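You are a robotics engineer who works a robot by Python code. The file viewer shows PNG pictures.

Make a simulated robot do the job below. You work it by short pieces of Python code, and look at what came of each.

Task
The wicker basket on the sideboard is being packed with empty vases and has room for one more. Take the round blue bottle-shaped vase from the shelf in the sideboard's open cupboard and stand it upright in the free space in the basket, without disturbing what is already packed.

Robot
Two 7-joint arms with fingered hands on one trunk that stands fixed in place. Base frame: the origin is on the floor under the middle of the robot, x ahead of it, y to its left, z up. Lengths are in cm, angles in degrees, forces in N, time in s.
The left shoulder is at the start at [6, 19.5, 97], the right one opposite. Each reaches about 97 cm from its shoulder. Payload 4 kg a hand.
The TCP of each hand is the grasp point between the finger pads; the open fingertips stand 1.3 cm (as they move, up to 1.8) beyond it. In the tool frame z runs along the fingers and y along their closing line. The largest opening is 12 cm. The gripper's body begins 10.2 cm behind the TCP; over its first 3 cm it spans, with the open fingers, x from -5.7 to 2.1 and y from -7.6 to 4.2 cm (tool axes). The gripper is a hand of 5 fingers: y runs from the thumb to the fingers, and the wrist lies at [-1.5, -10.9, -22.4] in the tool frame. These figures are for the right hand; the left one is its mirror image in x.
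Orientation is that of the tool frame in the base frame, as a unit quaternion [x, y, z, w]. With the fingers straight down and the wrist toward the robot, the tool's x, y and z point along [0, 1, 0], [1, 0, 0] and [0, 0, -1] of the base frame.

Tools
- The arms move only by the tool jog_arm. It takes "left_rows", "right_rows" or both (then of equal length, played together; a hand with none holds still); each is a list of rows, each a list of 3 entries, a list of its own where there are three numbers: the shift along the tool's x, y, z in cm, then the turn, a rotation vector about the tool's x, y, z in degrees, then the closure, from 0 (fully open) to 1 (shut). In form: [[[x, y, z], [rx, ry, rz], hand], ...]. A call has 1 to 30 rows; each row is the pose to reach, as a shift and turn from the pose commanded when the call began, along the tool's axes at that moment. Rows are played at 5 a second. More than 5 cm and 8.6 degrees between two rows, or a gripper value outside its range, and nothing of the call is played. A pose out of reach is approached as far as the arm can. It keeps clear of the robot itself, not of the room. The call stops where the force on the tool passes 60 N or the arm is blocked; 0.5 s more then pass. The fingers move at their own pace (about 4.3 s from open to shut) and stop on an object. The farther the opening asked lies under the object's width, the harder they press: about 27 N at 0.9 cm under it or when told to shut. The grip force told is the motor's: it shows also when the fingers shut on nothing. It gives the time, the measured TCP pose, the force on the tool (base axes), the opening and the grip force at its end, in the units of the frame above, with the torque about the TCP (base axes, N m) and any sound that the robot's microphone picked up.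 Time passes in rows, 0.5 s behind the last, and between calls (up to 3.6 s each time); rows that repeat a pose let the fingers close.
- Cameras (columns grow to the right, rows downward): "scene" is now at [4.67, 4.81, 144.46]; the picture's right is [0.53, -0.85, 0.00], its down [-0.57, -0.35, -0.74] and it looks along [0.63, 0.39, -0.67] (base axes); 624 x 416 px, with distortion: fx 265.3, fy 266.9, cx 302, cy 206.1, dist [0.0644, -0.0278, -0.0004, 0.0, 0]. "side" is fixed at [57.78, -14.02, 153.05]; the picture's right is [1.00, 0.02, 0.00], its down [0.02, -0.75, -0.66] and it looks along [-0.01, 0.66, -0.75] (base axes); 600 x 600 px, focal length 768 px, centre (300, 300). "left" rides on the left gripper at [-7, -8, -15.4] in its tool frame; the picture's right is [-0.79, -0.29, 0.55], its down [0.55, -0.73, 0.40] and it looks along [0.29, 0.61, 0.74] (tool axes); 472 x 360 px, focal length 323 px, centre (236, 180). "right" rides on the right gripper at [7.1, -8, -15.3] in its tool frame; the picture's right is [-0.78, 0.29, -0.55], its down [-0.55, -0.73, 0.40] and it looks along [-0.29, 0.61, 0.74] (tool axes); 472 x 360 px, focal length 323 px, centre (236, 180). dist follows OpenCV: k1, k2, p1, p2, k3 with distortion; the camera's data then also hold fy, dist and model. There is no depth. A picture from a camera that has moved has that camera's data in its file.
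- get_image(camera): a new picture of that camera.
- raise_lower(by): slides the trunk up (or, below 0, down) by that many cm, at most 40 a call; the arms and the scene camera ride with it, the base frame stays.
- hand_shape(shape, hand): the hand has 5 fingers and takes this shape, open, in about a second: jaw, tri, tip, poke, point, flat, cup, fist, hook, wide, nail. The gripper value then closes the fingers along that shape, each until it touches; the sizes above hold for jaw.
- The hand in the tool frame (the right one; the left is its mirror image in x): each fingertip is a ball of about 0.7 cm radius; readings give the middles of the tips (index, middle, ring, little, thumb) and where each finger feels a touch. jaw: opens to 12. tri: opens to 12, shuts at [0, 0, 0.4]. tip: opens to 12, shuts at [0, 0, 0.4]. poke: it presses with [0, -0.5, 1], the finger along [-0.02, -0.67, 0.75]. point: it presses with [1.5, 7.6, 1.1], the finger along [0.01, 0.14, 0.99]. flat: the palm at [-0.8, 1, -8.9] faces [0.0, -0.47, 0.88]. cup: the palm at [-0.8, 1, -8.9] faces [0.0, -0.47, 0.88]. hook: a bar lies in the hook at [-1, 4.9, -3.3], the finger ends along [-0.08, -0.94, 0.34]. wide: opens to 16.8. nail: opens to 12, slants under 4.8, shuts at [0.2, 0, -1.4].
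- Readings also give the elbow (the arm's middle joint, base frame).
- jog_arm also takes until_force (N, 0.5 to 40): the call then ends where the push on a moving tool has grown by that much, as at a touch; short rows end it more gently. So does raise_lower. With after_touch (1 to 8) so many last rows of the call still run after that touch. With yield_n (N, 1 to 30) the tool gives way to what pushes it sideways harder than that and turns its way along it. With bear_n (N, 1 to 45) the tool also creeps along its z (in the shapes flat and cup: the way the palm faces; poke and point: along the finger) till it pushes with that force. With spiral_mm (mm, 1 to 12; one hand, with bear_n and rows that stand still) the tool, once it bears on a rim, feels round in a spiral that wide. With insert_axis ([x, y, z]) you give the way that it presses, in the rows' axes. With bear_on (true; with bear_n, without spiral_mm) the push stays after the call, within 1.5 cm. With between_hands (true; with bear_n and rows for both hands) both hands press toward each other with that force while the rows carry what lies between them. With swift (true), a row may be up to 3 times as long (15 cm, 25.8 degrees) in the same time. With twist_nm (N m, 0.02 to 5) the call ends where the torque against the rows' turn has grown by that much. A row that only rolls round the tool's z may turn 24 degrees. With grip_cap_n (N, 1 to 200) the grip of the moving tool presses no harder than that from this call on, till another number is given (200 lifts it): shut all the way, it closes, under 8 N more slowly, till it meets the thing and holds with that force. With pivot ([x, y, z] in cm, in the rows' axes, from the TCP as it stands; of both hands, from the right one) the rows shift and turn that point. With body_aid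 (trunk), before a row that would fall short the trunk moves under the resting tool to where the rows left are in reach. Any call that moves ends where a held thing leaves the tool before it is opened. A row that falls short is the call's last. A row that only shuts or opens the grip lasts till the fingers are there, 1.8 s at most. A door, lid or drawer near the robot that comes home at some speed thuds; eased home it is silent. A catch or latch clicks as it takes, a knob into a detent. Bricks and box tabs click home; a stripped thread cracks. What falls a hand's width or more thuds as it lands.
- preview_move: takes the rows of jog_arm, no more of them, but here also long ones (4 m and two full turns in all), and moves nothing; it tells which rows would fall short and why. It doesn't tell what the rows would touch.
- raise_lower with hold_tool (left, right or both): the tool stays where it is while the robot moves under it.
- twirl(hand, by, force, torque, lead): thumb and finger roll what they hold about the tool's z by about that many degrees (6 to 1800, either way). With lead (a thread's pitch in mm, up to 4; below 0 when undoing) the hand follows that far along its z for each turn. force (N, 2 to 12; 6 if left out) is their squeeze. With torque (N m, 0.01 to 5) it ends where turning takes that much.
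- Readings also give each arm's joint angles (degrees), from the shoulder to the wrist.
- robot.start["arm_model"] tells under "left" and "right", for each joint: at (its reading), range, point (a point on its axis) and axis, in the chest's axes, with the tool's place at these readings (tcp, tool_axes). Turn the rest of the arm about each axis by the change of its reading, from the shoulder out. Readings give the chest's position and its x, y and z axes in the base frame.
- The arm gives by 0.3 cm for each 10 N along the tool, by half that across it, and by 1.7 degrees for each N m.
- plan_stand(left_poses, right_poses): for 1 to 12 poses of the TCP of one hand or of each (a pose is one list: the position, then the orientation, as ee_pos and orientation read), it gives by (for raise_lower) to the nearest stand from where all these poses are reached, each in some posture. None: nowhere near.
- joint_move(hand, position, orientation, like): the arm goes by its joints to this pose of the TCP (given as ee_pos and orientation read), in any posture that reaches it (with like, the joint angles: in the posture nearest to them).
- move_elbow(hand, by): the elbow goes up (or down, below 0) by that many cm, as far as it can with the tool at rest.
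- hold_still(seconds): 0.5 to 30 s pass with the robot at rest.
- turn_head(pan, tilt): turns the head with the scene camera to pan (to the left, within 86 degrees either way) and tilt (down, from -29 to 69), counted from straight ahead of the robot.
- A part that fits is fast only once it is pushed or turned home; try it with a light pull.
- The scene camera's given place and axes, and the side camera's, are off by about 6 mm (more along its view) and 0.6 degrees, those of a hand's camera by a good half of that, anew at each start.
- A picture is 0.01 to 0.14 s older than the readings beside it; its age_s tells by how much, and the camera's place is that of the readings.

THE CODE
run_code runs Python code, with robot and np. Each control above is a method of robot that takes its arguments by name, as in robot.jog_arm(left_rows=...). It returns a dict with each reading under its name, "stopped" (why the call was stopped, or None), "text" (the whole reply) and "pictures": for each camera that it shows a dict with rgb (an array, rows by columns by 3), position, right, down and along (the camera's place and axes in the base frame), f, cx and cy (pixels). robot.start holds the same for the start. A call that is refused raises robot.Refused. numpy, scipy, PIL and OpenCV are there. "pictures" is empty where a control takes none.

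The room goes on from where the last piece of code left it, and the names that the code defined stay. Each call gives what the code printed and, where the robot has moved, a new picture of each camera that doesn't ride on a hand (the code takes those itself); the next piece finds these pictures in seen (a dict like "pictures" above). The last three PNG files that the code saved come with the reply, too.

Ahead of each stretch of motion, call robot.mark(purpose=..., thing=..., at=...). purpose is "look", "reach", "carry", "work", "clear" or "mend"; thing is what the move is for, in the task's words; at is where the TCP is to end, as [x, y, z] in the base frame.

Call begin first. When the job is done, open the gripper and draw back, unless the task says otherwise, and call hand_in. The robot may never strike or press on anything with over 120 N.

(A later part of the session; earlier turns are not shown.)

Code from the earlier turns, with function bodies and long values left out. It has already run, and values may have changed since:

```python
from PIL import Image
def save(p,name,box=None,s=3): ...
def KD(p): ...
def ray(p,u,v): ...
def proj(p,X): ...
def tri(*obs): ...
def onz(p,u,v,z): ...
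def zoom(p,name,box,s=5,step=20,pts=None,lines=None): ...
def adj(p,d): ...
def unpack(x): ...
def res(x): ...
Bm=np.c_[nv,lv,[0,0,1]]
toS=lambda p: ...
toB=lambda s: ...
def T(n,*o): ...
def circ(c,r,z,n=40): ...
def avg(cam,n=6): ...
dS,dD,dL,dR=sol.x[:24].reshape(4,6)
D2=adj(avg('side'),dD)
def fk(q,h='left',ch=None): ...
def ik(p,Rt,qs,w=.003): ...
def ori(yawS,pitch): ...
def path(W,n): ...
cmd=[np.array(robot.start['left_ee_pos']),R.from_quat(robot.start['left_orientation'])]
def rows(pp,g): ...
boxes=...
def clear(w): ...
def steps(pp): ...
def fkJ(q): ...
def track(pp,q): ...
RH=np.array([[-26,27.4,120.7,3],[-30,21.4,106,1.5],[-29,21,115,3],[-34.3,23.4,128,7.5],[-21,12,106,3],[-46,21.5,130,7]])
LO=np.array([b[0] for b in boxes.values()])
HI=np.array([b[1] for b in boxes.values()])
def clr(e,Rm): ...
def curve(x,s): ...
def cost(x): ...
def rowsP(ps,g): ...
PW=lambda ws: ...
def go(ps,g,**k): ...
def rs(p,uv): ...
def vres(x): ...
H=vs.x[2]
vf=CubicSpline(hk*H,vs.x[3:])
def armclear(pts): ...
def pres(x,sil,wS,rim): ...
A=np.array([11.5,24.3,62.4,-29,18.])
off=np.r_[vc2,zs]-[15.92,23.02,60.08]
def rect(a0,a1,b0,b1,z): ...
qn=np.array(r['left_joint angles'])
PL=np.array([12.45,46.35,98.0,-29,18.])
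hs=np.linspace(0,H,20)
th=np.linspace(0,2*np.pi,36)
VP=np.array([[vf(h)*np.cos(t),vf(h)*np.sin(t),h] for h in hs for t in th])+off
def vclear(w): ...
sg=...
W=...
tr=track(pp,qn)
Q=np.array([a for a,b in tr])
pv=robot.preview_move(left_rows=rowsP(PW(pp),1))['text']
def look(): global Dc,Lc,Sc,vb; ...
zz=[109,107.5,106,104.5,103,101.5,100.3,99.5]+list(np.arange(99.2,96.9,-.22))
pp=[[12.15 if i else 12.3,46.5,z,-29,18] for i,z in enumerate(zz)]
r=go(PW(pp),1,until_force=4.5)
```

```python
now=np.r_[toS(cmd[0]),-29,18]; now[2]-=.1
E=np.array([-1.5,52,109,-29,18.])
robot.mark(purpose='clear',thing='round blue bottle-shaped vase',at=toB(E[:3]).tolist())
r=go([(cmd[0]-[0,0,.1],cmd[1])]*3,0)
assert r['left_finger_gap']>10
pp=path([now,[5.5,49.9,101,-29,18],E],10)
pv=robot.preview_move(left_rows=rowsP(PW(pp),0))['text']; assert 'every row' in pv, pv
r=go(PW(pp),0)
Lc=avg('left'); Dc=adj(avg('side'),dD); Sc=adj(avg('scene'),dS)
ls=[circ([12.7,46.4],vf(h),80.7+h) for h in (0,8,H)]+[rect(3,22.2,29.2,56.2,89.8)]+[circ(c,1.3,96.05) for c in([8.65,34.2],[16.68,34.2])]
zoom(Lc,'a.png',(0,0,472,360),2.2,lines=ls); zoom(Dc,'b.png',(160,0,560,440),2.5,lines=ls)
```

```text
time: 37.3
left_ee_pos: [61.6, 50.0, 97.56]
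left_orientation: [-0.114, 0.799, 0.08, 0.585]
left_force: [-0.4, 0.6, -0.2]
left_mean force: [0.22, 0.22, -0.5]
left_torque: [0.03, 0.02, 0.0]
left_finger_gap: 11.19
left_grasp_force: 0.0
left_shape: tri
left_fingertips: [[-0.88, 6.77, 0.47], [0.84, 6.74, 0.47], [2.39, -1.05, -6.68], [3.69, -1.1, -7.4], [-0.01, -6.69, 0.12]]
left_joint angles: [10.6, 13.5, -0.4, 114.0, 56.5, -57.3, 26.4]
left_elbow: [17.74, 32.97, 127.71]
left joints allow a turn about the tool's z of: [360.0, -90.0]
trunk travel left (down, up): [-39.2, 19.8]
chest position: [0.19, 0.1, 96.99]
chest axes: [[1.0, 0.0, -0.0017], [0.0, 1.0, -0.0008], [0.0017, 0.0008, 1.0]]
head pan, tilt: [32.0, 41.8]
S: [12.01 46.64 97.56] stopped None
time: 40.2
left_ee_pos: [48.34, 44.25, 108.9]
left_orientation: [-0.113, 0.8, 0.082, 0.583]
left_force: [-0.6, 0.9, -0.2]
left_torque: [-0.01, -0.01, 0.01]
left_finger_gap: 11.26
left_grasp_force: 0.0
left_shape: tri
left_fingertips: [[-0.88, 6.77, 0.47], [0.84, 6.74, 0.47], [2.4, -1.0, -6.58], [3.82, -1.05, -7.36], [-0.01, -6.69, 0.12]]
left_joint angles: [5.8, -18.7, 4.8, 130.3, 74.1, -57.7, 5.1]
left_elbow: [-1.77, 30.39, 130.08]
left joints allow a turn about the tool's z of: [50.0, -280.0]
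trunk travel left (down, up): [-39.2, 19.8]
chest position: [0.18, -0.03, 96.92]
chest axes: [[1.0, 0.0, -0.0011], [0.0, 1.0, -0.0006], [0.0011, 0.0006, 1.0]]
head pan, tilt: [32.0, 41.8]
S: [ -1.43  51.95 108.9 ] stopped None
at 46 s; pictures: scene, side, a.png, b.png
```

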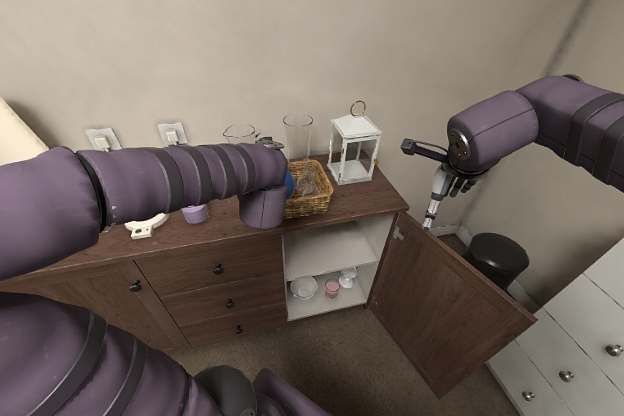

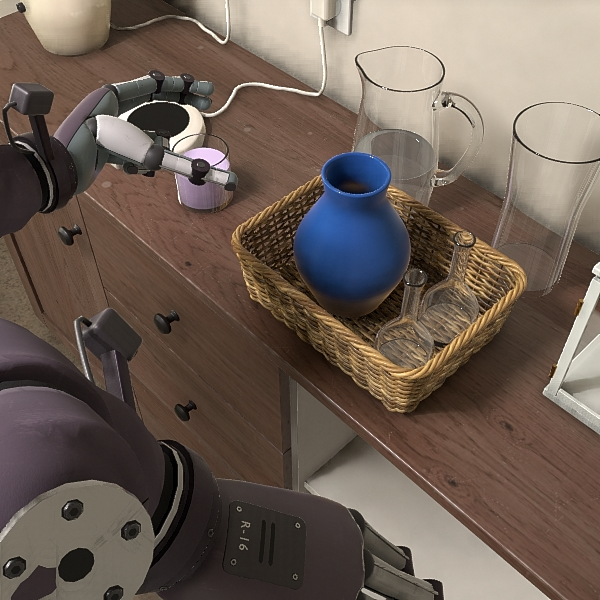

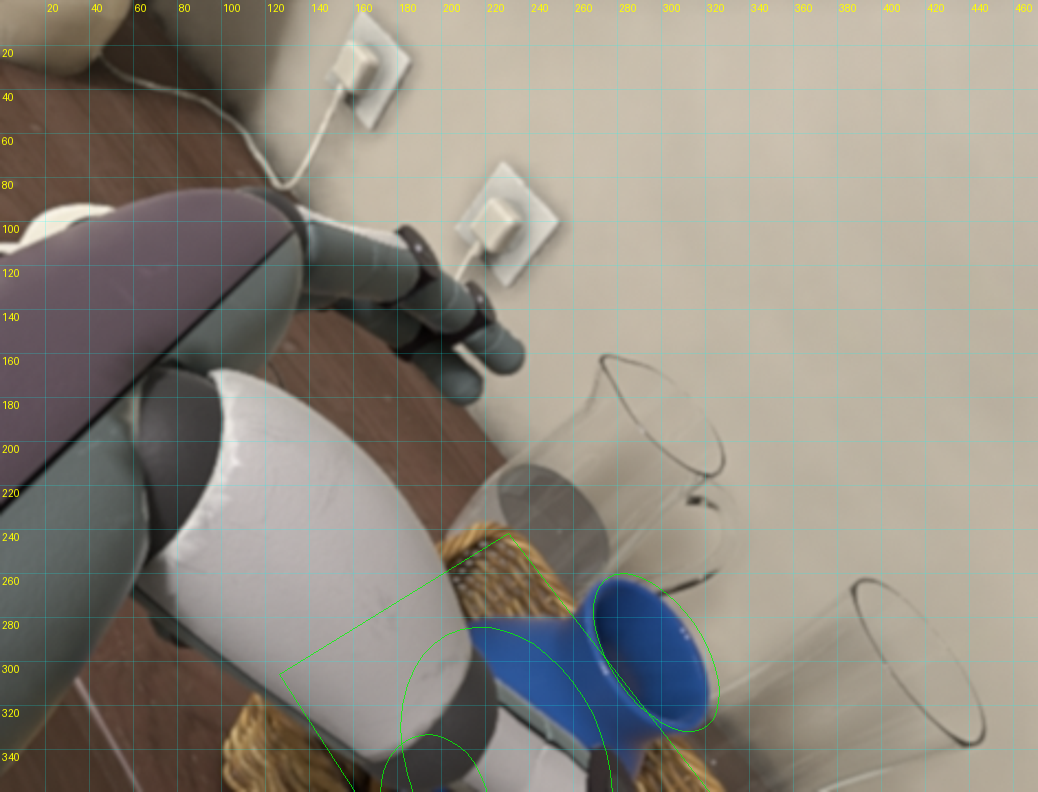

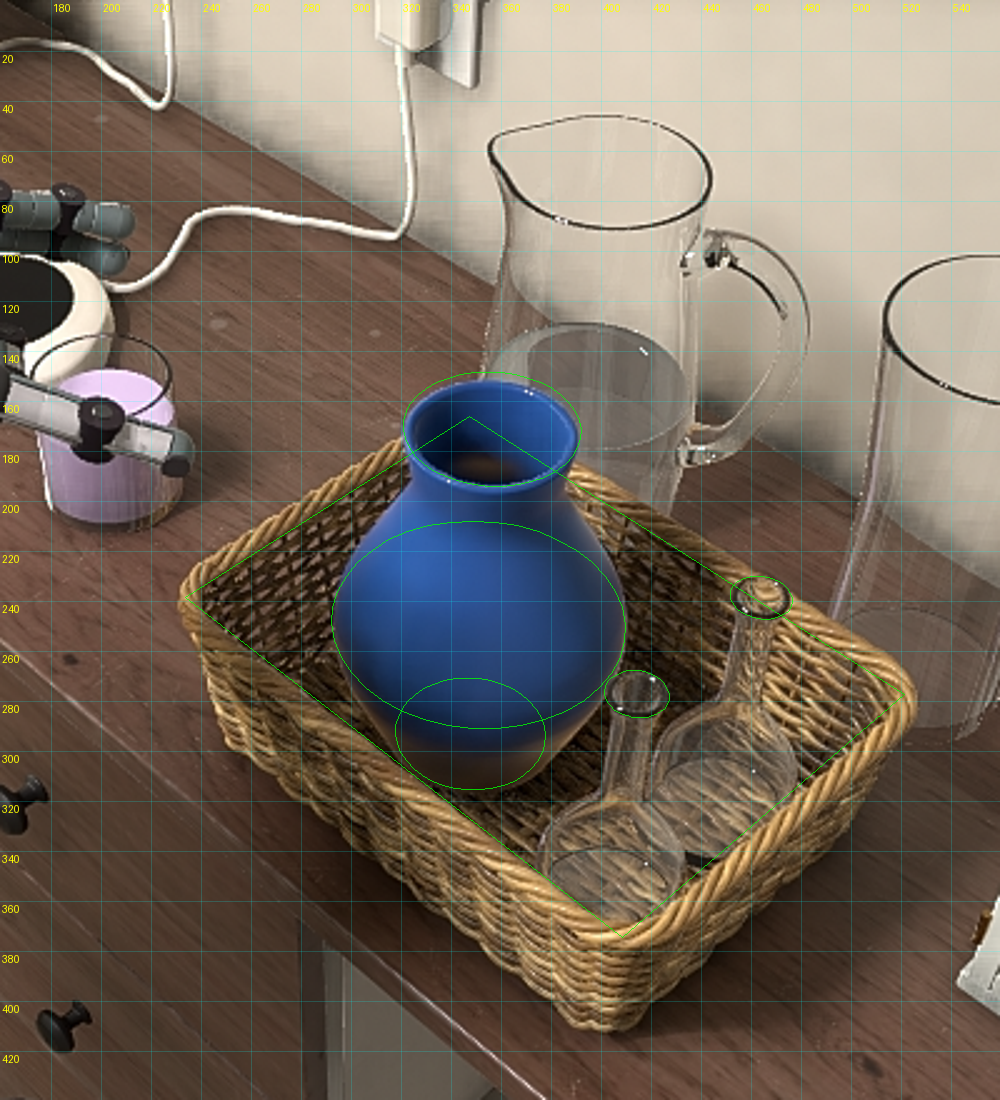

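```python
Df=avg('side')
d=np.abs(Df['rgb']-Dc['rgb']).mean(2); print(d[150:320,290:415].mean(),d[150:320,290:415].max(),d.mean())
Image.fromarray(np.hstack([D2['rgb'],Df['rgb']]).astype(np.uint8)).save('a.png')
```

```text
0.3677437908496732 7.388888888888886 0.38712608024691353
at 50 s; pictures: a.png
```

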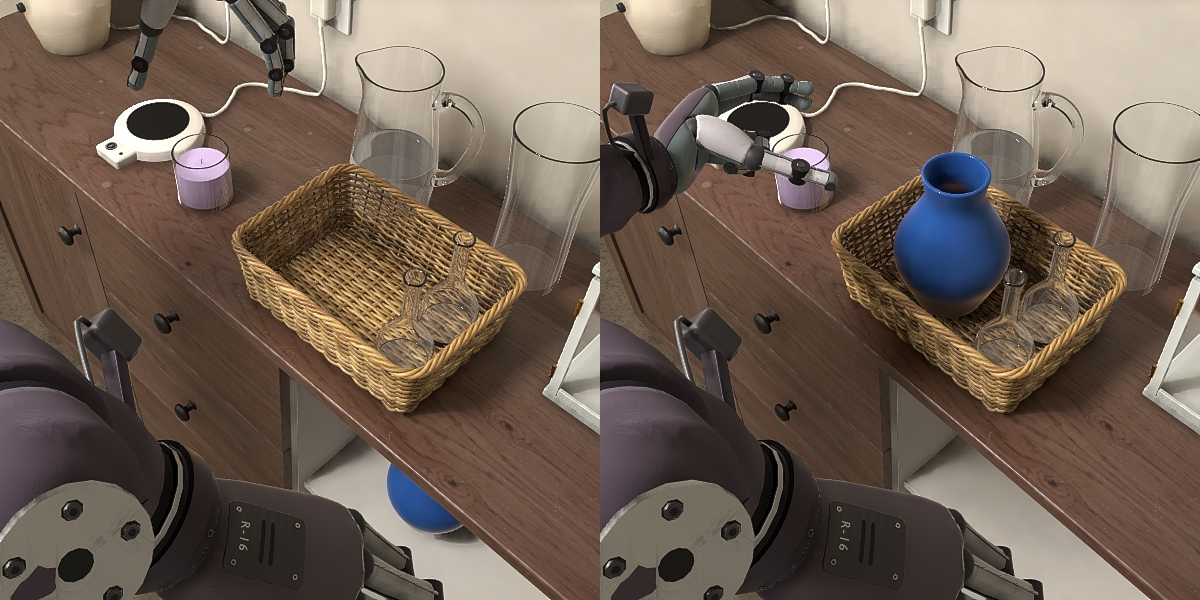

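Request:
hand_in()

```text
Handed in.
```

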